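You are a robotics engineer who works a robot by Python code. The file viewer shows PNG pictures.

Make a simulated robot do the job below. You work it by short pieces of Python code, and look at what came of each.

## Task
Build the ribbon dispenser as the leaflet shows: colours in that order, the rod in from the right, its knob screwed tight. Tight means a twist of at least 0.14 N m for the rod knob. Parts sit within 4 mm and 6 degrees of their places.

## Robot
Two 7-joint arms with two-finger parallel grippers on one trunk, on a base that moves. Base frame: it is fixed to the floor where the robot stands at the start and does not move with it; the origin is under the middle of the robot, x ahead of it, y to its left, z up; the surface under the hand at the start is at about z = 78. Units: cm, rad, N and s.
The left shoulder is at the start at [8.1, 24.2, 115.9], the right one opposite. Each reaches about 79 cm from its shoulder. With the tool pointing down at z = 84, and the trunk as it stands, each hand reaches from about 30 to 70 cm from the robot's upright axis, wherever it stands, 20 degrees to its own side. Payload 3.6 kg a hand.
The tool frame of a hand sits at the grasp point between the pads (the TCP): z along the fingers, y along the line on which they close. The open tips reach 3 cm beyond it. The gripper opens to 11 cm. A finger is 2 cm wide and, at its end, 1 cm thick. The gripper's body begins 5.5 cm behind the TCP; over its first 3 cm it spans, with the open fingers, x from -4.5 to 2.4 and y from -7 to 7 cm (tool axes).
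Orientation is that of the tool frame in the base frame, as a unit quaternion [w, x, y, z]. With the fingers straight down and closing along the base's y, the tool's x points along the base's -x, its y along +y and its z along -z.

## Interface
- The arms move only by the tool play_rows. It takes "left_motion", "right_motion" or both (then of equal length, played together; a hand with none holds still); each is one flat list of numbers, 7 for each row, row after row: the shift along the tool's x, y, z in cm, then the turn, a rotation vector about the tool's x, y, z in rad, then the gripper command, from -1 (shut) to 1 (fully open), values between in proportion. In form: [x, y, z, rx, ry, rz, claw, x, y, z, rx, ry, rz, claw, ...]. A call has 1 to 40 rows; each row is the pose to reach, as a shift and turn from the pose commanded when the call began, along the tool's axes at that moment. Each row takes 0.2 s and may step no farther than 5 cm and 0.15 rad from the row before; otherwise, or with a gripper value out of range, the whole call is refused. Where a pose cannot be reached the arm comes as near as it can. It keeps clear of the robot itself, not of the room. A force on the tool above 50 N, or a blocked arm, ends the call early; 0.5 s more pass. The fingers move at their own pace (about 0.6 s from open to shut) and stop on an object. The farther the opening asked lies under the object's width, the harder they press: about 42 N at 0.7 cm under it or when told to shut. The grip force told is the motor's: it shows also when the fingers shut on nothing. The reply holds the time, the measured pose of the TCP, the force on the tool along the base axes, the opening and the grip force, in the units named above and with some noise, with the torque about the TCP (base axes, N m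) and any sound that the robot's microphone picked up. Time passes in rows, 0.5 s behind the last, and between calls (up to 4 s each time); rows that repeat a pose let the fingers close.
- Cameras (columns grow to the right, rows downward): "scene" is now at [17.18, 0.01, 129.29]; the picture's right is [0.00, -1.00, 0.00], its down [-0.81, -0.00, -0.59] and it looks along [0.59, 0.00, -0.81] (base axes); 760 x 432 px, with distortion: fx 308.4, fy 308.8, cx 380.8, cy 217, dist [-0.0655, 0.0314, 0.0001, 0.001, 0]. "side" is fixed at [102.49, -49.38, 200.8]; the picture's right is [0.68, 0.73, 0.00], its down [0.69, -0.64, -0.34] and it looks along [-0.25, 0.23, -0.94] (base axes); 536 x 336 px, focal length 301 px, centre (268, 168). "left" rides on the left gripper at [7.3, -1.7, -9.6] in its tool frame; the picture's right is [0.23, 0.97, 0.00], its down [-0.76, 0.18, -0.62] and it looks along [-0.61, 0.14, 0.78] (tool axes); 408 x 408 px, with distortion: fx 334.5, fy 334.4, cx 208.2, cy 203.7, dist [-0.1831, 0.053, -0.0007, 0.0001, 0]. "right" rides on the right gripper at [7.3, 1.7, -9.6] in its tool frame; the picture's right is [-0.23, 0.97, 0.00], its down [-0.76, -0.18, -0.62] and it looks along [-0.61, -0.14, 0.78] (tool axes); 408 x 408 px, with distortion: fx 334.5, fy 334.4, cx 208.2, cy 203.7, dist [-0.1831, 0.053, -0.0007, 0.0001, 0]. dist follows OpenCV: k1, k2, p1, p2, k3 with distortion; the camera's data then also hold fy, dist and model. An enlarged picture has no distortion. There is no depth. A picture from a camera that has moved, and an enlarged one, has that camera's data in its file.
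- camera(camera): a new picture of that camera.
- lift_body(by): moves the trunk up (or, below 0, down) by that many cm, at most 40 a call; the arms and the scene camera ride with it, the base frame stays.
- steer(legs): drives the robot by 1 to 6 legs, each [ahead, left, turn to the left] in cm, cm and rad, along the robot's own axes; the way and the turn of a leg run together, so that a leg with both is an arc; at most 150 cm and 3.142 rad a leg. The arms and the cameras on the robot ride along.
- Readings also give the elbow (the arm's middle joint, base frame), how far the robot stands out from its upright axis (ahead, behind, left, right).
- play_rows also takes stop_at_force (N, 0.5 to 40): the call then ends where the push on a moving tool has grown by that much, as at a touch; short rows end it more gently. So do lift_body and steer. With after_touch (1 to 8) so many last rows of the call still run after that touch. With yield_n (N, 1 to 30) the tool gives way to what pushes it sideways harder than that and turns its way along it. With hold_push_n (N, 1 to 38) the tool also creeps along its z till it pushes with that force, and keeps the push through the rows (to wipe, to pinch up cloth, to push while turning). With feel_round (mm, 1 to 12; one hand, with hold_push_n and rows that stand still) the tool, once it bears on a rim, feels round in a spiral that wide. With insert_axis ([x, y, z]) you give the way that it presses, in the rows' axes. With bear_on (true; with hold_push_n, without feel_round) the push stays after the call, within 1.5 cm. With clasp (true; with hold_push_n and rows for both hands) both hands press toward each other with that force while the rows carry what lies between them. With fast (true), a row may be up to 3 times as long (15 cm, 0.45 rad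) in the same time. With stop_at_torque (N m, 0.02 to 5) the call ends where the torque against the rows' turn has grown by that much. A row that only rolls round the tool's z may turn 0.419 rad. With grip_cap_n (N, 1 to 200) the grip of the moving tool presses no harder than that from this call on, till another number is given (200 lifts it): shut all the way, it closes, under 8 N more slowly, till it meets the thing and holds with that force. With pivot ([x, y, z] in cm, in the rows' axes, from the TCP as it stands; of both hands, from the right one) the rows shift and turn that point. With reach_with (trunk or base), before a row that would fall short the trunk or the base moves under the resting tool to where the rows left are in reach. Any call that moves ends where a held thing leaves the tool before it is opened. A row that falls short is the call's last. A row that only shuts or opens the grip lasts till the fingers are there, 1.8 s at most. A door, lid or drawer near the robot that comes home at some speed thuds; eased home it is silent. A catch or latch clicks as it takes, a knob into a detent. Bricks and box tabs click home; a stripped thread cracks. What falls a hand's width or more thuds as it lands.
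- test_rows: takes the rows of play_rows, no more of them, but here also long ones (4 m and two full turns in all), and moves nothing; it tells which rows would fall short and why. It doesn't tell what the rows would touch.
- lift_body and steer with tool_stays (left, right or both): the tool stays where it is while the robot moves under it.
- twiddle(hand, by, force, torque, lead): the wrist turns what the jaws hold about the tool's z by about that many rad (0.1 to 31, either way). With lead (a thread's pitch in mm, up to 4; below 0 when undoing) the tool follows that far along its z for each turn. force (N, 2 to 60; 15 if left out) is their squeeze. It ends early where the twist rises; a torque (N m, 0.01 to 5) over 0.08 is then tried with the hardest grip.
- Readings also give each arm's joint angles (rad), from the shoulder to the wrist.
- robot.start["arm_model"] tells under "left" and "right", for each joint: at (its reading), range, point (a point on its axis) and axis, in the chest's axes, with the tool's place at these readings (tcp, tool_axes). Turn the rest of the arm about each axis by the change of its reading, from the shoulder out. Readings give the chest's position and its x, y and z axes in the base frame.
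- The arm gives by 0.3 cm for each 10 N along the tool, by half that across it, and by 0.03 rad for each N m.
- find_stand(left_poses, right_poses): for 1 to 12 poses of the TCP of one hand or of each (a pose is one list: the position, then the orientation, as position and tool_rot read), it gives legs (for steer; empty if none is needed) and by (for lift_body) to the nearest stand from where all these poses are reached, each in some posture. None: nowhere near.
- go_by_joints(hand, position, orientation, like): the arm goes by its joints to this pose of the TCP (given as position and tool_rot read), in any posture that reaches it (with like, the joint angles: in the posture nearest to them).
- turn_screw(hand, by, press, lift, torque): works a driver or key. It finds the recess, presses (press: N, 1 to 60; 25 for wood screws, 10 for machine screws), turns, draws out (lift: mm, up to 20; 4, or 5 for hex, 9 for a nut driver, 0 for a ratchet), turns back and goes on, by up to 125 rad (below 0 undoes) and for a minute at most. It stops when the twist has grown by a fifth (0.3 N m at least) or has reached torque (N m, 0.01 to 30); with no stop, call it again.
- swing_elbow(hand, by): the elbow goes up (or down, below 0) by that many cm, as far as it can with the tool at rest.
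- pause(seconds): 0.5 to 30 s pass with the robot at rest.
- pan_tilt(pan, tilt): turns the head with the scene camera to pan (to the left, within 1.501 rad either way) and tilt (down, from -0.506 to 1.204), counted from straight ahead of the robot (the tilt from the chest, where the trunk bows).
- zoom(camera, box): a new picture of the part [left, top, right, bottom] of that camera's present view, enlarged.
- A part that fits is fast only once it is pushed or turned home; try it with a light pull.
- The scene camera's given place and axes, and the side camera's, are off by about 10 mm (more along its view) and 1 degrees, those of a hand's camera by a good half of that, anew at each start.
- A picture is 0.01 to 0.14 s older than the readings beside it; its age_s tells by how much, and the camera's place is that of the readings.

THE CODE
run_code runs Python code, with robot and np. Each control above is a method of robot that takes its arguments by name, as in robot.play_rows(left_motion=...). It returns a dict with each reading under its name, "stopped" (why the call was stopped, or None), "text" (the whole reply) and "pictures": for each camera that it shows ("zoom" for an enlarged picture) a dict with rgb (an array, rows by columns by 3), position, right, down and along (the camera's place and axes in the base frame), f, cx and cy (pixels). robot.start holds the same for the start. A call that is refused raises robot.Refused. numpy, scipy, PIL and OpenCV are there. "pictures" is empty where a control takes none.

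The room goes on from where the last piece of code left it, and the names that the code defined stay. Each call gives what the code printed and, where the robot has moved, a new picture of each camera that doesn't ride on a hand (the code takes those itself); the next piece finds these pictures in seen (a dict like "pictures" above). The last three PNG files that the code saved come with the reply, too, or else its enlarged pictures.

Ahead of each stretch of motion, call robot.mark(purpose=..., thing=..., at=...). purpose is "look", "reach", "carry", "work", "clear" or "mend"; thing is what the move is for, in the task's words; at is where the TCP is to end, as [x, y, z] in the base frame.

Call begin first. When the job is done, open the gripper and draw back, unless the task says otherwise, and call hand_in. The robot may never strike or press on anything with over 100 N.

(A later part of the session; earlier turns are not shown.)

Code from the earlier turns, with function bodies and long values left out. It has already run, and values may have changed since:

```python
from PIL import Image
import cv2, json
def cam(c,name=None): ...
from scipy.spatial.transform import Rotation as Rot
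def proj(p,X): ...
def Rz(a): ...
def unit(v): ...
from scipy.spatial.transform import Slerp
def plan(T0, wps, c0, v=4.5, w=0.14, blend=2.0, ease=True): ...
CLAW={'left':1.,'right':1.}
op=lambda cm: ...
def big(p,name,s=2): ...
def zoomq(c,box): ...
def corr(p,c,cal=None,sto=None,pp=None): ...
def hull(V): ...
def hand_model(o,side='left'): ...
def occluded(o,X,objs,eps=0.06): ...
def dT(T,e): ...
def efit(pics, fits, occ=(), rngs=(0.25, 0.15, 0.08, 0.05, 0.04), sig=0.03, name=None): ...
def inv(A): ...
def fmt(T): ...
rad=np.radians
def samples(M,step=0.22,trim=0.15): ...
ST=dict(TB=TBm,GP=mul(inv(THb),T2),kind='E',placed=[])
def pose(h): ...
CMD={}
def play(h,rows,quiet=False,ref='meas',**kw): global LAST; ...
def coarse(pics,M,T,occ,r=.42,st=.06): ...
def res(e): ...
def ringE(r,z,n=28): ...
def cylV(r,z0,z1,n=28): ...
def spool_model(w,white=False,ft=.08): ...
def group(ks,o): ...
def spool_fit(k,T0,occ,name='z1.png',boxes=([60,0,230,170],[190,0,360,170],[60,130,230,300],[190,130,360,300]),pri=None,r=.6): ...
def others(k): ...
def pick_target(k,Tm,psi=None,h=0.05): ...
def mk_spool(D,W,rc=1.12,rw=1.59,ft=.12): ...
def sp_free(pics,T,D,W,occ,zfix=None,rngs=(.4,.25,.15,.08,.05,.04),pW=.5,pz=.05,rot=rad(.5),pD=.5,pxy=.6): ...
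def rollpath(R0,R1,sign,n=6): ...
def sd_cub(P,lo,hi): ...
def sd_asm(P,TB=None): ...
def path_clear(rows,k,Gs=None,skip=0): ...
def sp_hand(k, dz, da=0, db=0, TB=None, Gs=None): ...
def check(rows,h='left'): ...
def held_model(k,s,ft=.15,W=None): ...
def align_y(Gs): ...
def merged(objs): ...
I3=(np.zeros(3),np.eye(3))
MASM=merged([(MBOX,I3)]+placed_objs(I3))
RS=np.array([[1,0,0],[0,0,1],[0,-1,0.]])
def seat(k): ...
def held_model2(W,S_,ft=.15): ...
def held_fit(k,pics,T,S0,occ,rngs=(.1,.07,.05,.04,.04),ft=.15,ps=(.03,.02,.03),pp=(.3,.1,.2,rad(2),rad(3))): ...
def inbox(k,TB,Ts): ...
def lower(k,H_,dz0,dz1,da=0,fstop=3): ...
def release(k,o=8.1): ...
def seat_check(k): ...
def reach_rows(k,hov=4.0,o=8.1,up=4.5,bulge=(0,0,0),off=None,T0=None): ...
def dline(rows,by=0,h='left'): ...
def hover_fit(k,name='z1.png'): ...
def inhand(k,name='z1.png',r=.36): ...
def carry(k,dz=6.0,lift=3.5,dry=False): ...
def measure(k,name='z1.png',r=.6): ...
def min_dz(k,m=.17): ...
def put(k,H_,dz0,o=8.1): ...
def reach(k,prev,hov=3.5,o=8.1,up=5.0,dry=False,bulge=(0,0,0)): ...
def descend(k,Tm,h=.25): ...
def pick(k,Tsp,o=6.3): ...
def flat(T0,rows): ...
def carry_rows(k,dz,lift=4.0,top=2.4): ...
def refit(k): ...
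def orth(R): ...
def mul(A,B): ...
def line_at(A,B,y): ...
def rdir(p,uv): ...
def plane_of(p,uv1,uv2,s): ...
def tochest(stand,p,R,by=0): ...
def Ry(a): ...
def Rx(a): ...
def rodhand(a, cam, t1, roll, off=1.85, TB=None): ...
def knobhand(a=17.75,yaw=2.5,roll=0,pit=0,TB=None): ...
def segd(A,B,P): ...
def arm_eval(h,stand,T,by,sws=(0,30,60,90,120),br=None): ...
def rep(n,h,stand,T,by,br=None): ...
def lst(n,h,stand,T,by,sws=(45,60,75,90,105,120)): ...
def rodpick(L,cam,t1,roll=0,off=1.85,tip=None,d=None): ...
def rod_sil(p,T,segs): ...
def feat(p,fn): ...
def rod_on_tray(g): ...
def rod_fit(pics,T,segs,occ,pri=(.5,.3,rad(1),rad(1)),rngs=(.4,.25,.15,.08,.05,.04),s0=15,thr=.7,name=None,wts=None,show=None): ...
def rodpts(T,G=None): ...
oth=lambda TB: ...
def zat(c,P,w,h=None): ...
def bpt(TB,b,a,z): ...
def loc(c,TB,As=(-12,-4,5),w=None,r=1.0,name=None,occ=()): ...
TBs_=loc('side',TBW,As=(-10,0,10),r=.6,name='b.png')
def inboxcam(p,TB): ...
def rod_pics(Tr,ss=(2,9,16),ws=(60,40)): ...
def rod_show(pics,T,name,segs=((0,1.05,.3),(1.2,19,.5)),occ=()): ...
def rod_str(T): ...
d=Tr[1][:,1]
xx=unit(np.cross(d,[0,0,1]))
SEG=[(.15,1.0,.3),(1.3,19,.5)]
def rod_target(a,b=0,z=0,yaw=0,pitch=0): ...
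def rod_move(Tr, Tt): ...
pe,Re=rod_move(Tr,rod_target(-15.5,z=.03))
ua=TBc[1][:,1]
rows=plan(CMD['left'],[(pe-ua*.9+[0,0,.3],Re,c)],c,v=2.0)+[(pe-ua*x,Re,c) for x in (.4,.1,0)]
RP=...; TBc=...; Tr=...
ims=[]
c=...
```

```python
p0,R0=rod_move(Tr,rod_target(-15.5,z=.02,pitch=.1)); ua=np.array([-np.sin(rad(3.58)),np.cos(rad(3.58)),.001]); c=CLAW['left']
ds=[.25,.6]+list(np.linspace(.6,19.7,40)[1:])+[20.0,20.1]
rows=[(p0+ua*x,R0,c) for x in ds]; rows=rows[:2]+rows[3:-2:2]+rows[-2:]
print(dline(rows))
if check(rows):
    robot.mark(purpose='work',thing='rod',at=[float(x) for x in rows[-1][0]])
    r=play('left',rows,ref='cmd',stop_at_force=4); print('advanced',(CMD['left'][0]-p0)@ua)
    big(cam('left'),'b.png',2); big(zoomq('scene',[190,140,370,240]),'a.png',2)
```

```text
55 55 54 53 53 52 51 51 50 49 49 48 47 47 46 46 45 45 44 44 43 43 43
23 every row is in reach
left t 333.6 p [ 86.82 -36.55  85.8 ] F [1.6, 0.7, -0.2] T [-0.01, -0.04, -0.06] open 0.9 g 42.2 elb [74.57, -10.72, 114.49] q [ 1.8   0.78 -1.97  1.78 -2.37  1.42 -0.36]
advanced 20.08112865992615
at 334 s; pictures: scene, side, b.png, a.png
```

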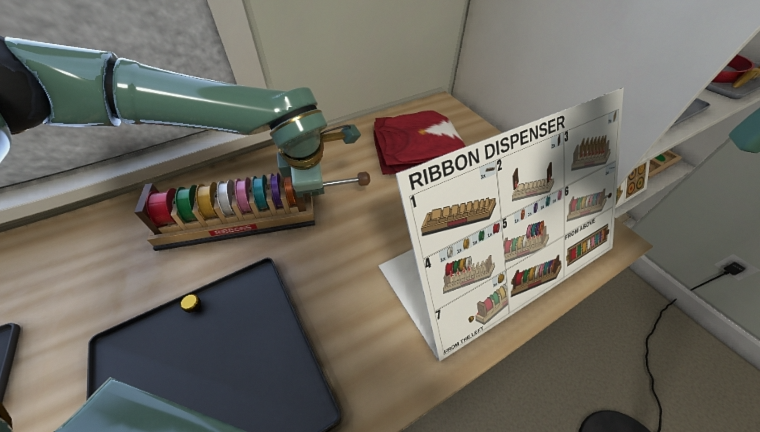

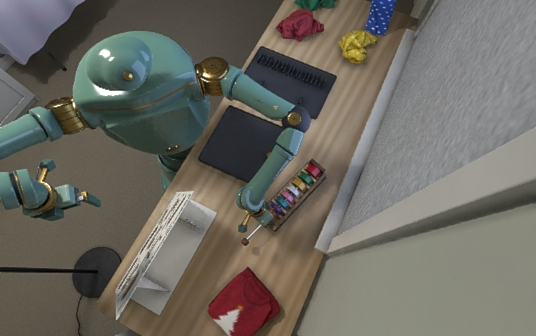

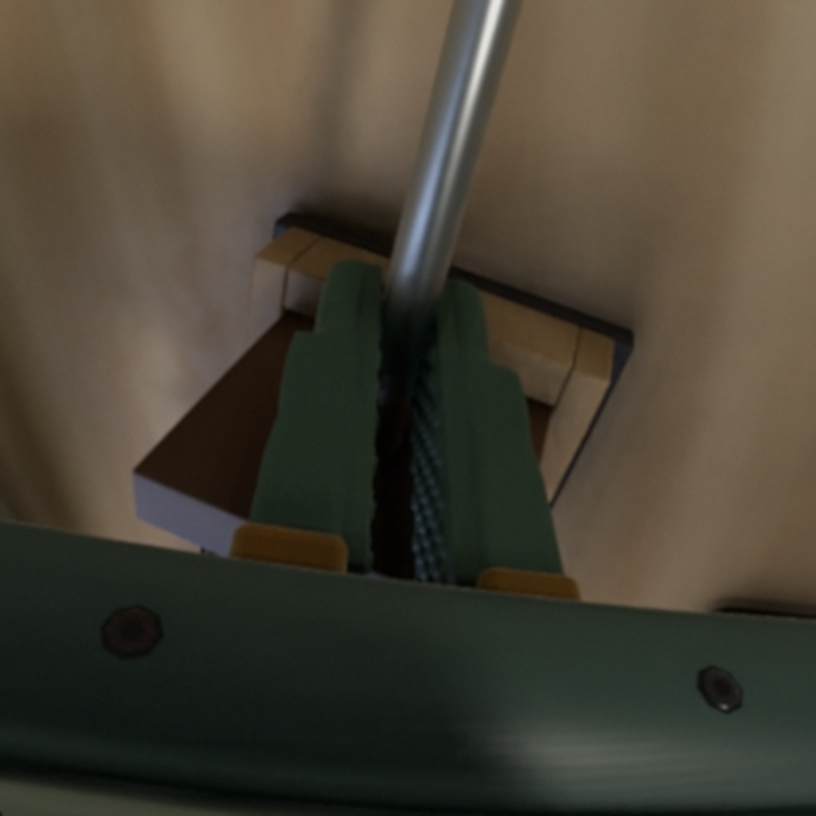

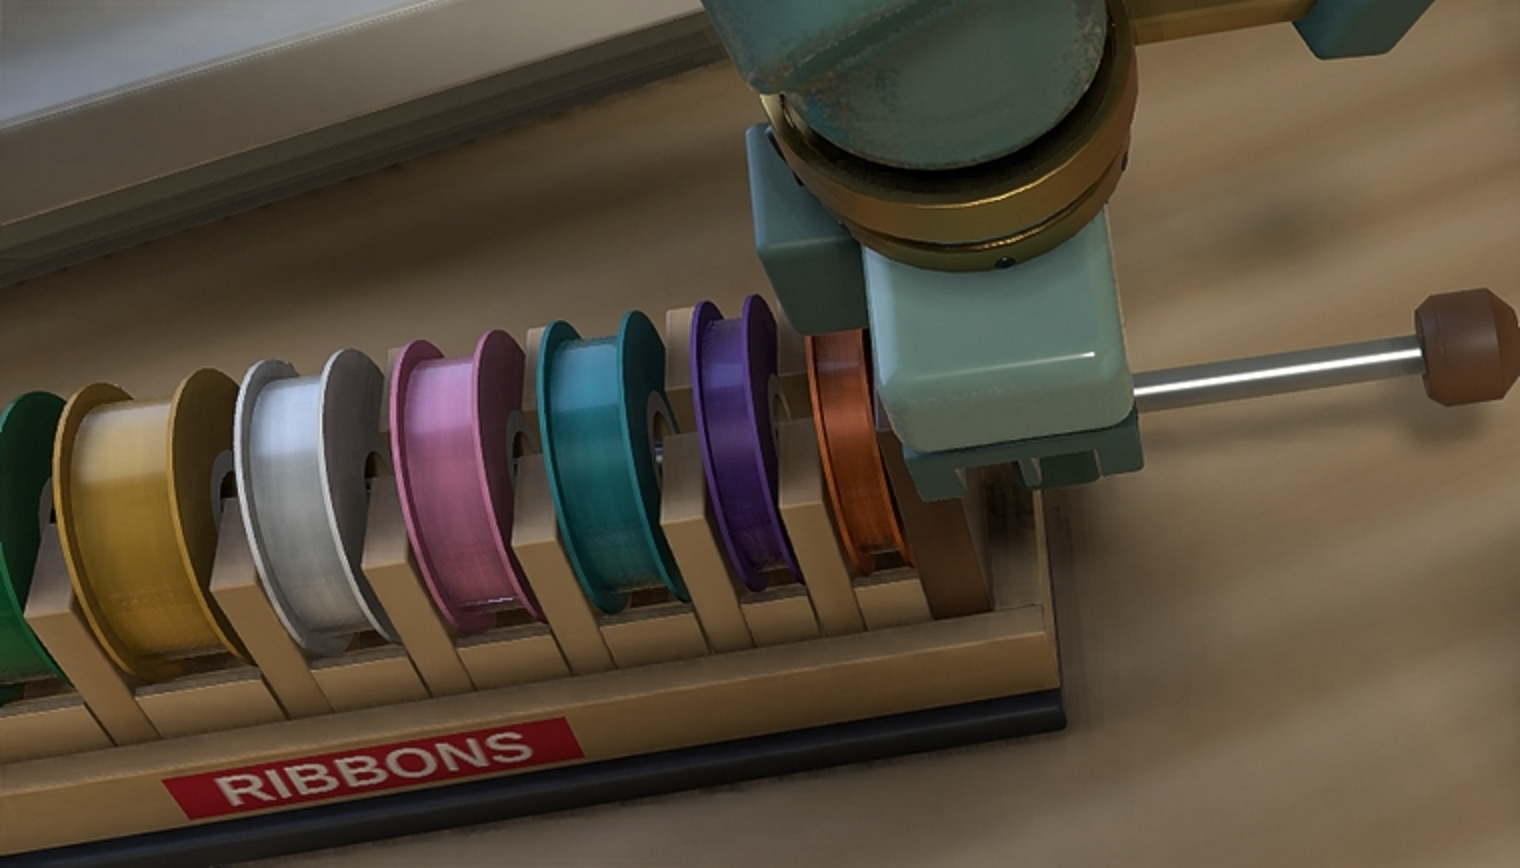

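```python
TBc=loc('scene',TBc,As=(-8,0,8),r=0,occ=[(hand_model(.9),CMD['left'])])
p=inboxcam(zat('scene',bpt(TBc,0,-25.5,3.1),30),TBc); k=2; im=cv2.resize((255*(p['rgb']/255.)**.7).astype(np.uint8),None,fx=k,fy=k,interpolation=cv2.INTER_CUBIC)
cv=np.array(p['position'])-[0,0,3.1]; nn=unit(np.array([cv[2],0,-cv[0]]))
for a in np.arange(-29,-22,.5):
    for r_ in np.arange(-1.5,1.6,.5):
        u,v=(proj(p,np.array([0,a,3.1])+nn*r_)[0]+.5)*k; cv2.circle(im,(int(u),int(v)),2 if (a%1==0) else 1,(255,0,0) if a==-25 or r_==0 else (0,255,255),-1)
Image.fromarray(im).save('a.png')
Tr=rod_target(4.6); RP=rod_pics(Tr,ss=(26,28.5),ws=(40,26)); OC=[(MASM,I3),(hand_model(.9),mul(inv(TBc),CMD['left']))]
Tr=rod_fit(RP,Tr,[(23.5,29.3,.5)],OC,pri=(.3,.3,rad(.2),rad(.2)),rngs=(.15,.1,.08,.06,.05),s0=20,thr=.5); print(rod_str(Tr),'at head',np.round(Tr[0]-30*Tr[1][:,1]-[0,0,3.1],2)); rod_show(RP,Tr,'b.png',segs=[(23.5,29.8,.5)],occ=OC)
```

```text
fit 0 n 2482 med 0.014 shift [ 0.   -0.01  0.02] rot [-0.   -0.09  0.  ]
scene [ 86.27 -19.91  80.96] rot [0.22 0.41 3.59]
 rod n 166 med 0.004 dx,dz [ 0.08 -0.21] yaw,pitch [-0.06  0.05]
tip b 0.10 a 4.60 z -0.19 | yaw -0.06 pitch 0.05 at head [  0.07 -25.4   -0.22]
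at 334 s; pictures: a.png, b.png
```

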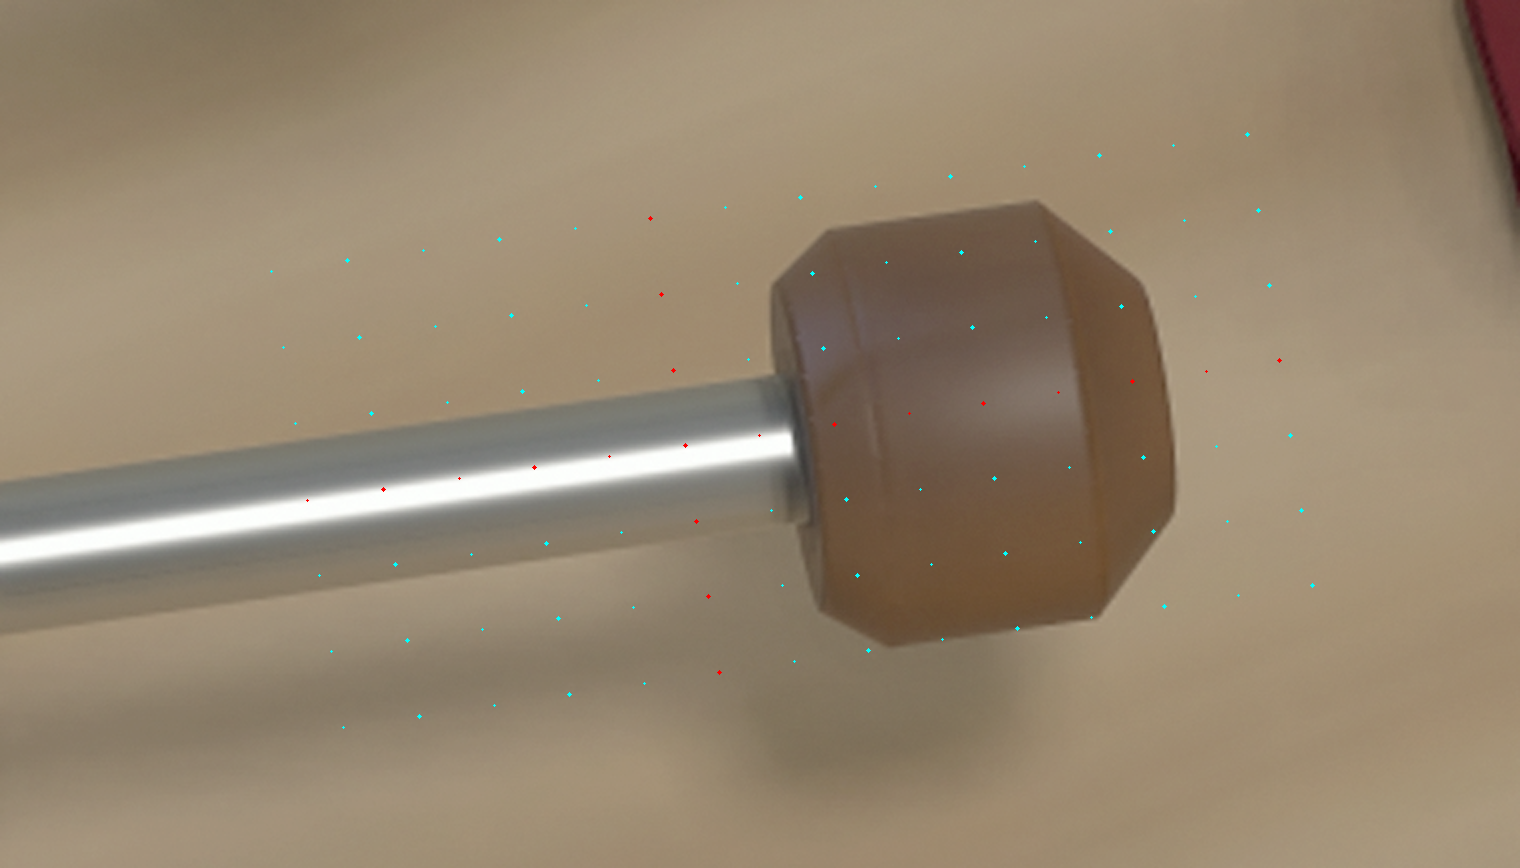

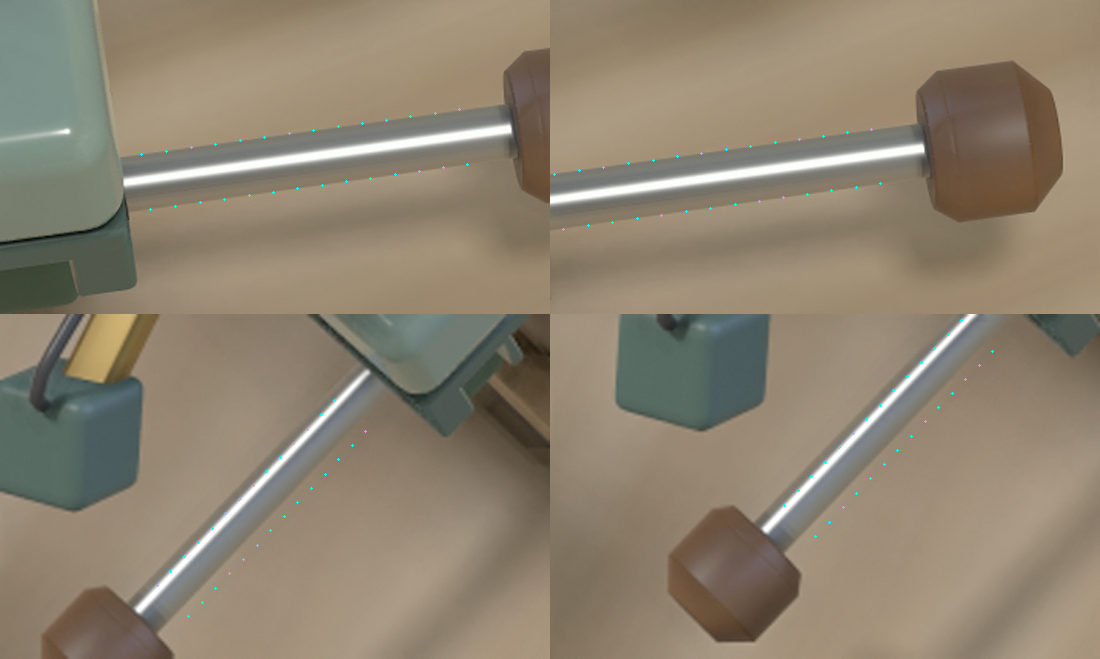

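```python
SH=[(30.75,32.05,1.4)]
Tr=rod_fit(RP[1::2],rod_target(4.6,b=-.15),SH,OC,pri=(.3,.3,rad(.05),rad(.05)),rngs=(.2,.15,.1,.06,.05),s0=31,thr=.5); print('head',np.round(Tr[0]-31.4*Tr[1][:,1]-[0,0,3.1],2))
hb=Tr[0]-31.4*Tr[1][:,1]-[0,0,3.1]; ub=np.array([ua[1],-ua[0],0])
T0=CMD['left']; sh=-ua*(27.15-16.4)-ub*hb[0]*.7
rows=[(T0[0],T0[1],op(2.0))]+[(T0[0]+sh*s,T0[1],op(o)) for s,o in ((.08,4.2),(.28,4.2),(.52,4.2),(.76,4.2),(.92,4.2),(.98,4.2),(1,4.2))]
robot.mark(purpose='reach',thing='rod head',at=[float(x) for x in rows[-1][0]])
r=play('left',rows,ref='cmd'); big(cam('left'),'b.png',2); big(zoomq('scene',[270,130,400,210]),'a.png',2)
```

```text
rod n 30 med 0.014 dx,dz [-0.02 -0.01] yaw,pitch [-0.  0.]
head [ -0.17 -26.8   -0.01]
left t 335.7 p [ 87.48 -47.24  85.52] F [-0.8, -0.6, 0.0] T [0.0, -0.01, -0.02] open 4.16 g 0.0 elb [75.0, -21.55, 113.17] q [ 1.75  0.45 -1.91  1.46 -2.3   1.46 -0.38]
at 336 s; pictures: scene, side, b.png, a.png
```

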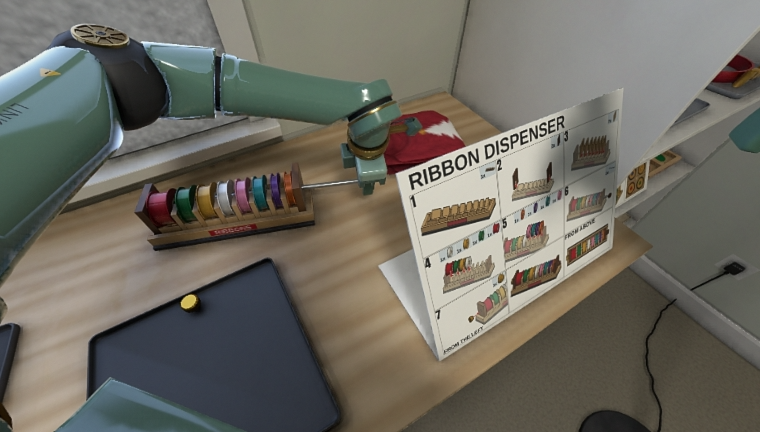

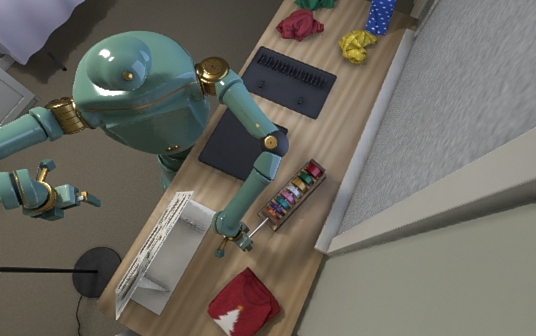

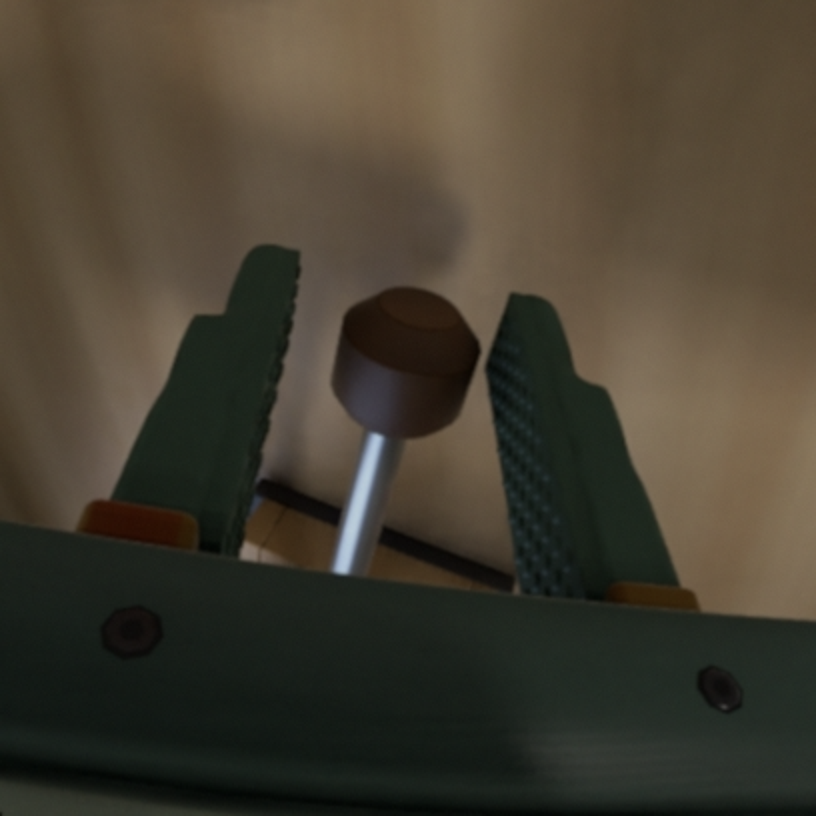

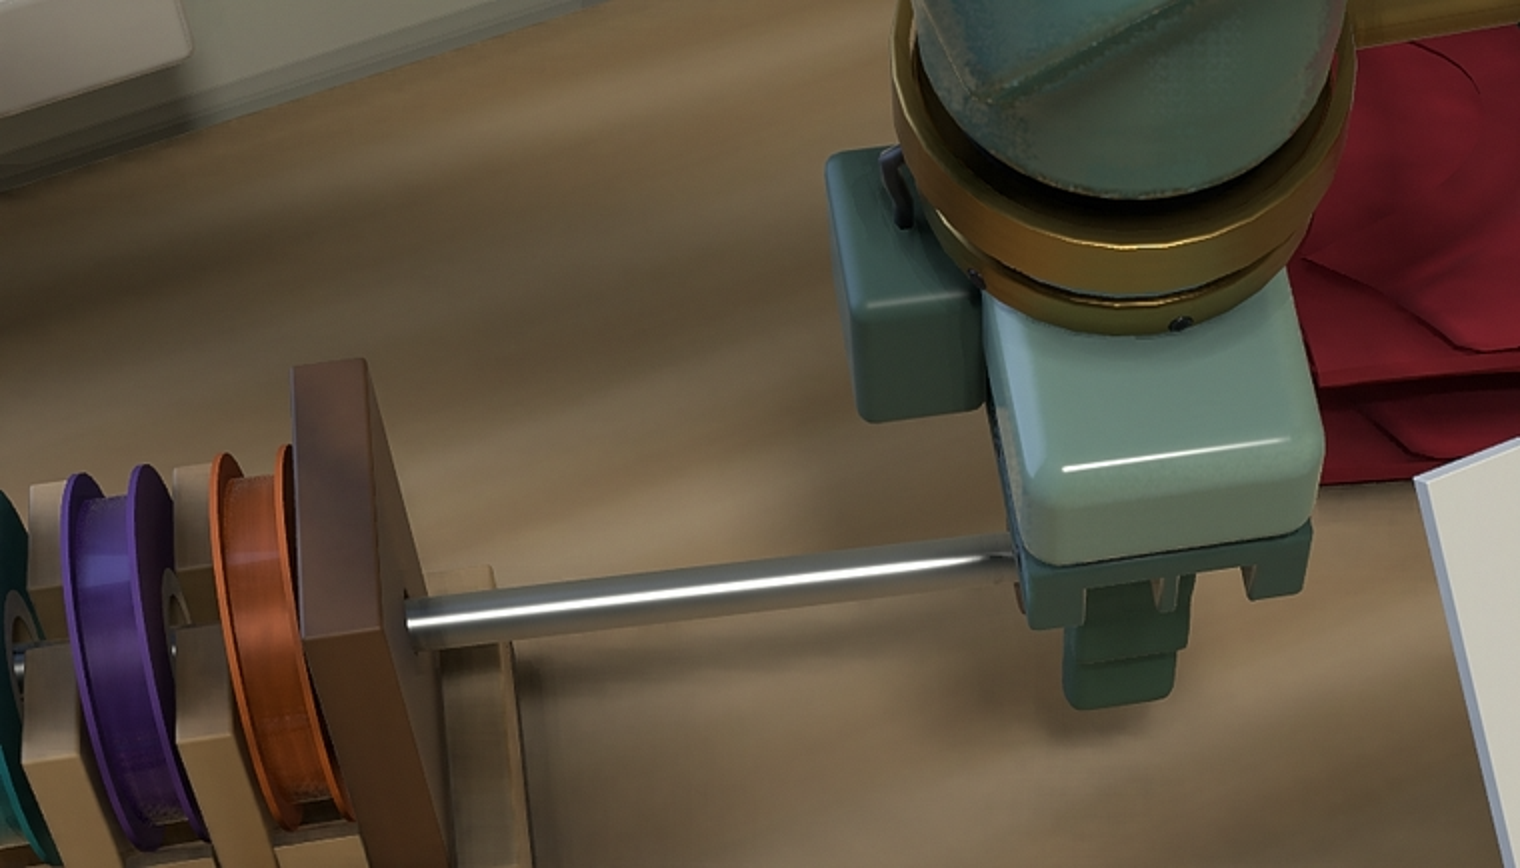

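```python
MHEAD=dict(H=[hull(np.vstack([cylV(1.38,-.7,.7),cylV(1.08,1.09,1.1),cylV(.73,-1.34,-1.33)]))],E=np.array(ringE(1.4,.7)+ringE(1.4,-.7)+ringE(.75,-1.35)+ringE(1.1,1.1)))  # axis z toward the tip
def head_model(p,T):
    c=T[1].T@(np.array(p['position'])-T[0]); D=np.hypot(c[0],c[1]); a0=np.arctan2(c[1],c[0]); E=list(MHEAD['E'])
    for r_,z0,z1 in ((1.4,-.7,.7),(.5,1.5,10)):
        for sg in (1,-1):
            a=a0+sg*np.arccos(r_/D); E.append(np.array([(r_*np.cos(a),r_*np.sin(a),z0),(r_*np.cos(a),r_*np.sin(a),z1)]))
    return dict(H=MHEAD['H'],E=np.array(E))
H_=pose('left'); occ=[(hand_model(4.2),H_)]
Th=mul(H_,(np.array([-.35,-.08,1.8]),np.array([[0,0,-1],[0,1,0],[1,0,0.]])))
pics=[corr(zoomq('left',b),'left') for b in ([155,135,250,230],[140,200,235,295])]; M=head_model(pics[0],Th)
Th=coarse(pics,M,Th,occ,r=.5,st=.05)
Th,=efit(pics,[(M,Th,[.2,.3,.3,rad(.5),rad(.3),1e-4])],occ=occ,rngs=(.12,.08,.05,.04),name='a.png'); G_=mul(inv(H_),Th); print('head in hand',np.round(G_[0],2),'dir',np.degrees(G_[1][:,2]))
Tr=rod_target(4.6,pitch=-.7,z=-.33); RP=rod_pics(Tr,ss=(22,26),ws=(40,26)); OC=[(MASM,I3),(hand_model(4.2),mul(inv(TBc),CMD['left']))]
Tr=rod_fit(RP[:2],Tr,[(19.6,29.3,.5)],OC,pri=(.02,.3,rad(.05),rad(1)),rngs=(.15,.1,.08,.06,.05),s0=20,thr=.5); print(rod_str(Tr),'at plate',np.round(Tr[0]-19*Tr[1][:,1]-[0,0,3.1],2),'at head',np.round(Tr[0]-31.4*Tr[1][:,1]-[0,0,3.1],2)); rod_show(RP,Tr,'b.png',segs=[(19.6,29.8,.5)],occ=OC)
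print('hand in box',fmt(mul(inv(TBc),H_)),'head by hand camera',np.round(mul(inv(TBc),Th)[0]-[0,0,3.1],2),np.degrees(mul(inv(TBc),Th)[1][:,2]))
```

```text
coarse [475.55   0.2   -0.05]
 fit 0 n 236 med 0.007 shift [0.54 0.08 0.47] rot [ 0.08  0.01 -0.  ]
head in hand [-0.74  0.18  2.36] dir [-57.3   -0.08   0.01]
 rod n 92 med 0.010 dx,dz [-0.   -0.11] yaw,pitch [-0.   0.1]
tip b -0.00 a 4.60 z -0.41 | yaw -0.00 pitch -0.60 at plate [ -0.   -14.4   -0.21] at head [ -0.   -26.8   -0.08]
hand in box [ -0.53 -27.36   4.8 ] rot [-117.    117.45  -18.99] head by hand camera [  0.05 -26.61  -0.6 ] [ 0.28 57.29  0.15]
at 336 s; pictures: a.png, b.png
```

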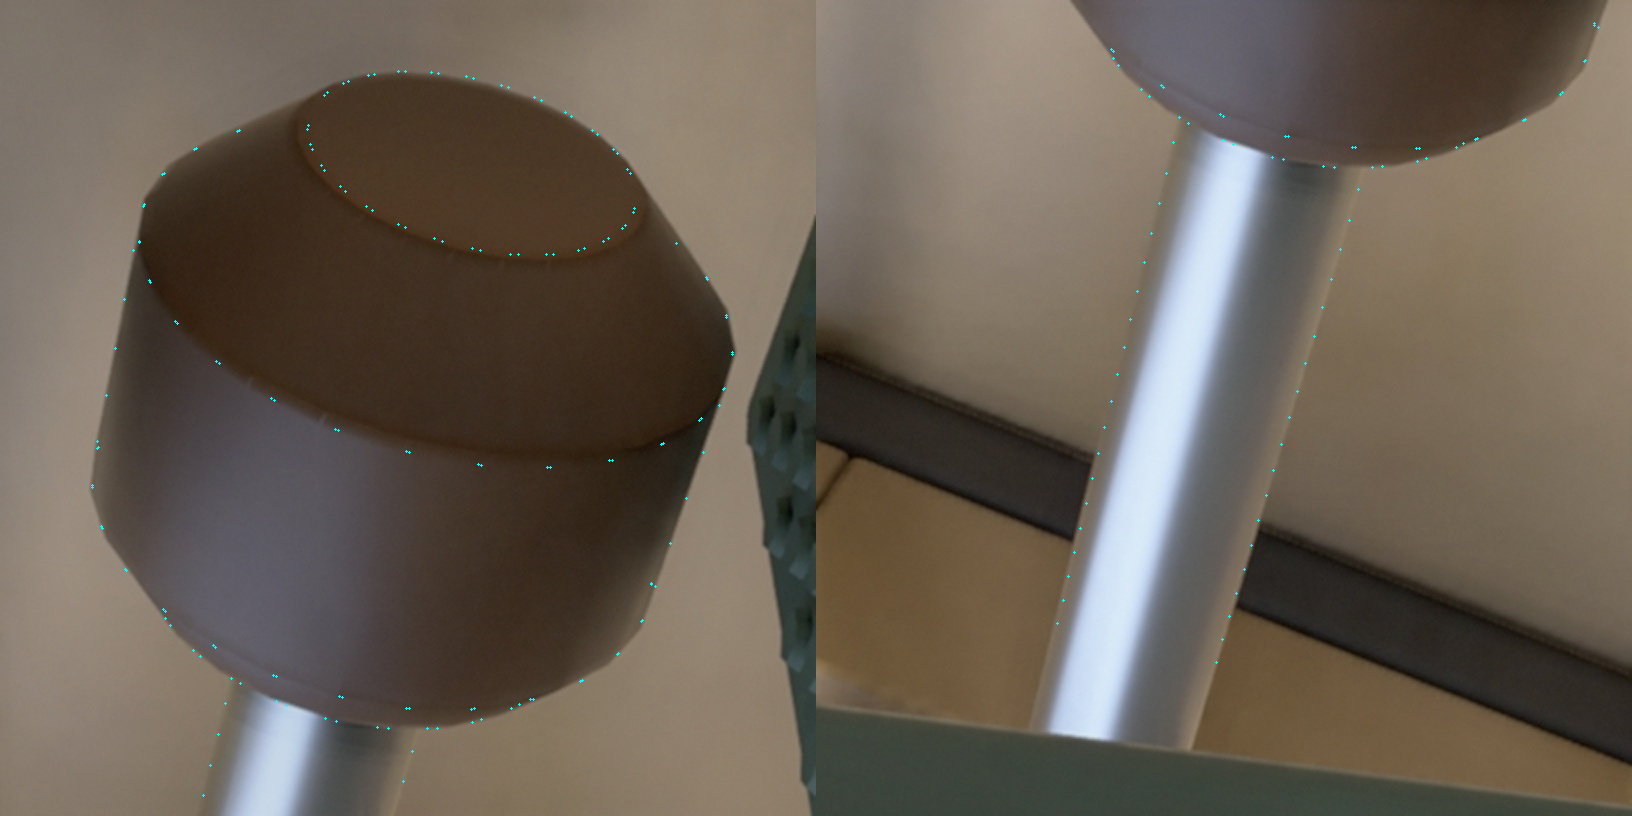

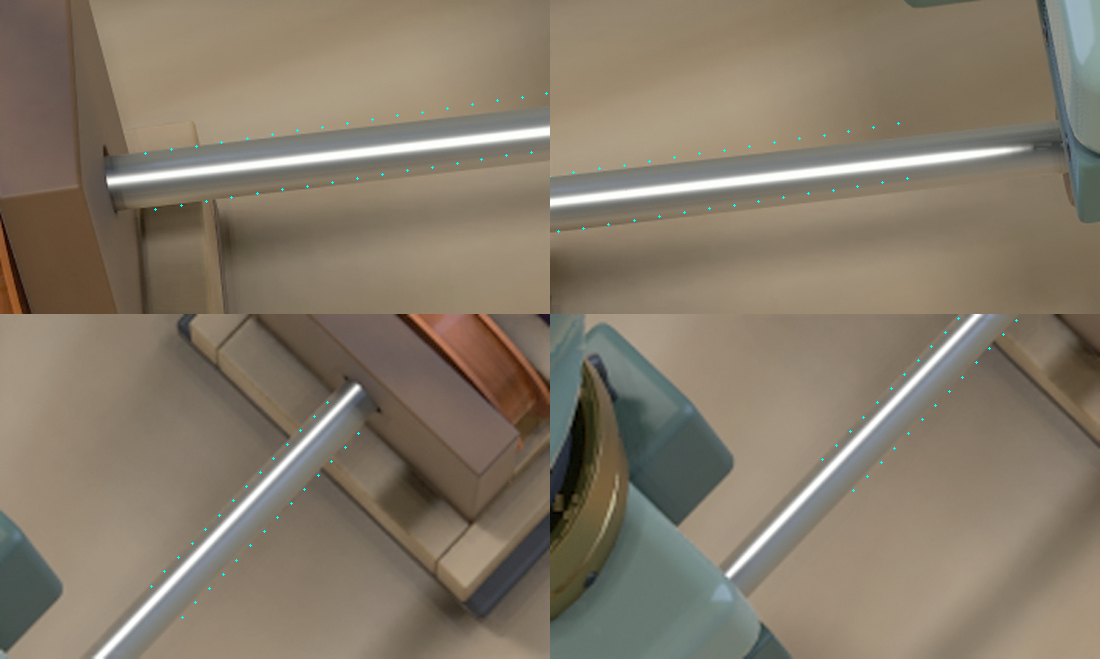

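```python
Tr=rod_target(4.6,pitch=1.9,z=.5)
Tr=rod_fit(RP[:2],Tr,[(19.6,29.3,.5)],OC,pri=(.02,.3,rad(.05),rad(1)),rngs=(.12,.1,.08,.06,.05),s0=20,thr=.5); print(rod_str(Tr),'at plate',np.round(Tr[0]-19*Tr[1][:,1]-[0,0,3.1],2),'at head',np.round(Tr[0]-31.4*Tr[1][:,1]-[0,0,3.1],2)); rod_show(RP,Tr,'b.png',segs=[(19.6,29.8,.5)],occ=OC)
Rh=H_[1].T@TBc[1]@Tr[1][:,1]; Th=mul(H_,(G_[0],Rot.align_vectors([Rh],[G_[1][:,2]])[0].as_matrix()@G_[1])); M=head_model(pics[0],Th)
Th,=efit(pics,[(M,Th,[.2,.3,.3,rad(.2),rad(.2),1e-4])],occ=occ,rngs=(.08,.05,.04)); G_=mul(inv(H_),Th); print('head in hand',np.round(G_[0],2),'dir',np.degrees(G_[1][:,2]),'in box',np.round(mul(inv(TBc),Th)[0]-[0,0,3.1],2),np.degrees(mul(inv(TBc),Th)[1][:,2]))
big(zoomq('scene',[190,150,330,230]),'a.png',2)
```

```text
rod n 123 med 0.010 dx,dz [0.   0.01] yaw,pitch [-0.    0.33]
tip b 0.00 a 4.60 z 0.62 | yaw -0.00 pitch 2.23 at plate [  0.   -14.39  -0.12] at head [  0.   -26.78  -0.6 ]
 fit 0 n 236 med 0.007 shift [0. 0. 0.] rot [-0.36  2.01  0.  ]
head in hand [-0.74  0.18  2.37] dir [-57.3   -0.12  -0.04] in box [  0.05 -26.61  -0.6 ] [ 0.3  57.29  0.21]
at 336 s; pictures: b.png, a.png
```

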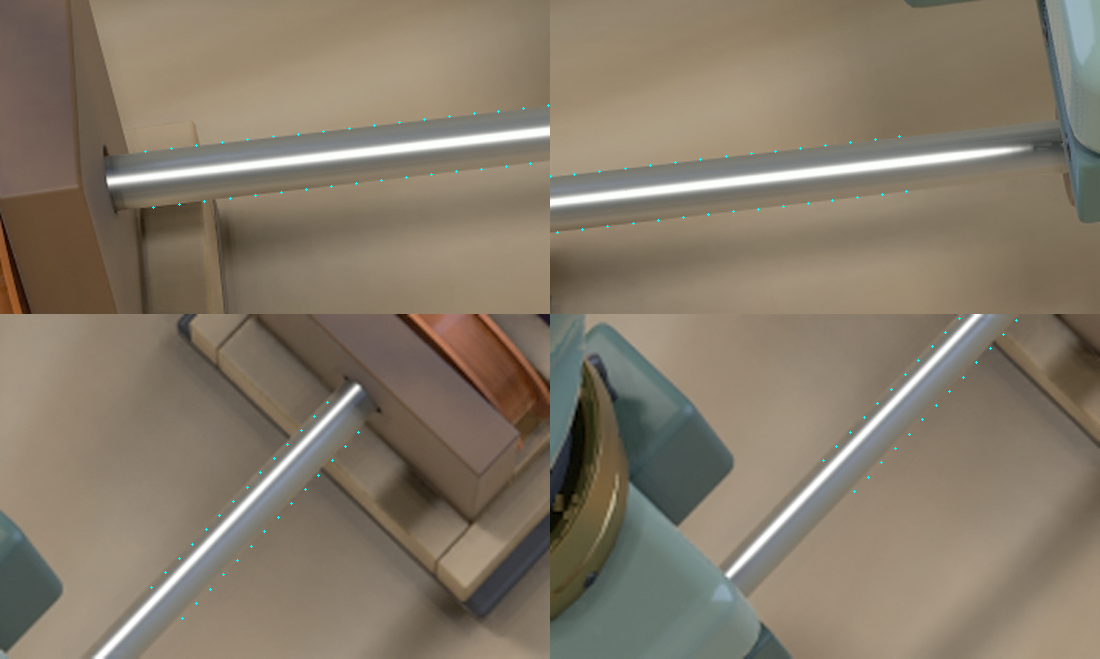

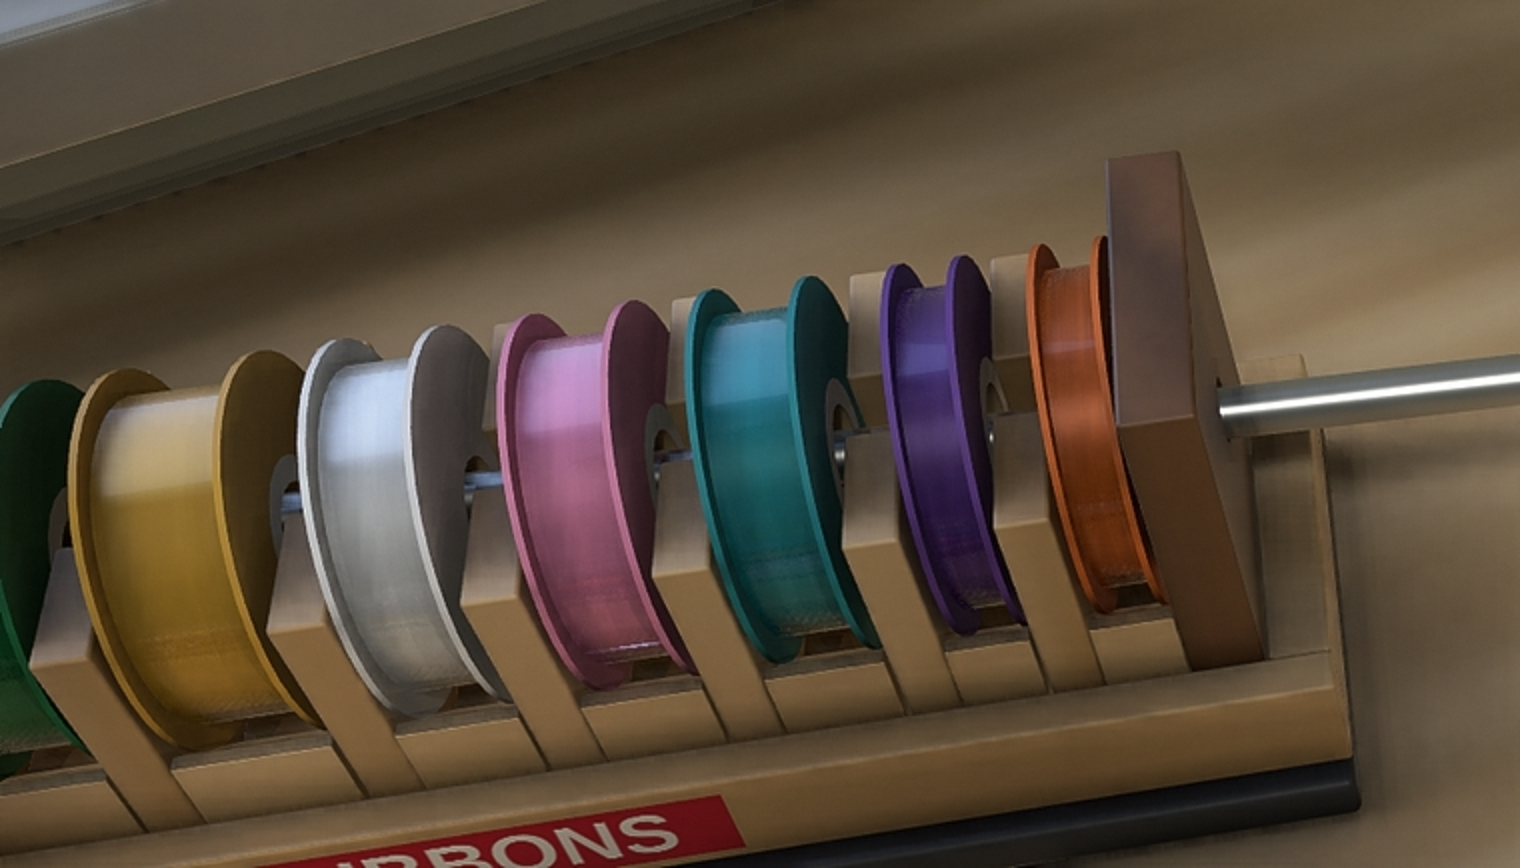

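```python
C0=CMD['left']; hc=C0[0]+C0[1]@G_[0]; GH=np.array([-.4,-.08,1.85]); ub=np.array([ua[1],-ua[0],0])
R1=Rot.from_rotvec(ub*rad(2.2)).as_matrix()@C0[1]; p1=hc-R1@GH; pl=hc+[0,0,.6]-ub*.03-C0[1]@GH
rows=[(C0[0]*.3+p1*.7,R1,op(4.0)),(p1,R1,op(3.6)),(p1,R1,op(2.0))]
robot.mark(purpose='reach',thing='rod head',at=[float(x) for x in p1]); r=play('left',rows,ref='cmd')
X=mul(CMD['left'],inv((p1,R1))); c=op(2.0)
rows=[(*mul(X,(pl*.5+p1*.5,Slerp([0,1],Rot.from_matrix([R1,C0[1]]))(.5).as_matrix())),c)]+[(*mul(X,(pl+ua*x,C0[1])),c) for x in [.1,.5]+list(np.arange(1.5,10.6,1))+[10.8,11.0,11.15,11.3,11.45]]
robot.mark(purpose='work',thing='rod',at=[float(x) for x in pl+ua*11.2]); r=play('left',rows,ref='cmd',stop_at_force=4); print('advanced',(CMD['left'][0]-pl)@ua)
big(cam('left'),'b.png',2); big(zoomq('scene',[130,130,350,255]),'a.png',2); big(zoomq('side',[305,152,335,178]),'c.png',2)
```

```text
left t 337.3 p [ 87.46 -47.05  85.11] F [-0.1, -0.1, -0.1] T [-0.04, -0.01, 0.0] open 2.65 g 41.4 elb [75.14, -21.85, 113.2] q [ 1.75  0.44 -1.92  1.45 -2.29  1.48 -0.39]
left t 343.2 p [ 86.71 -35.5   85.8 ] F [-0.3, -2.6, -1.5] T [-0.17, -0.02, 0.0] open 2.65 g 41.8 elb [73.92, -9.73, 114.18] q [ 1.8   0.82 -1.97  1.8  -2.37  1.42 -0.37]
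advanced 11.428716827600942
at 343 s; pictures: scene, side, b.png, a.png, c.png
```

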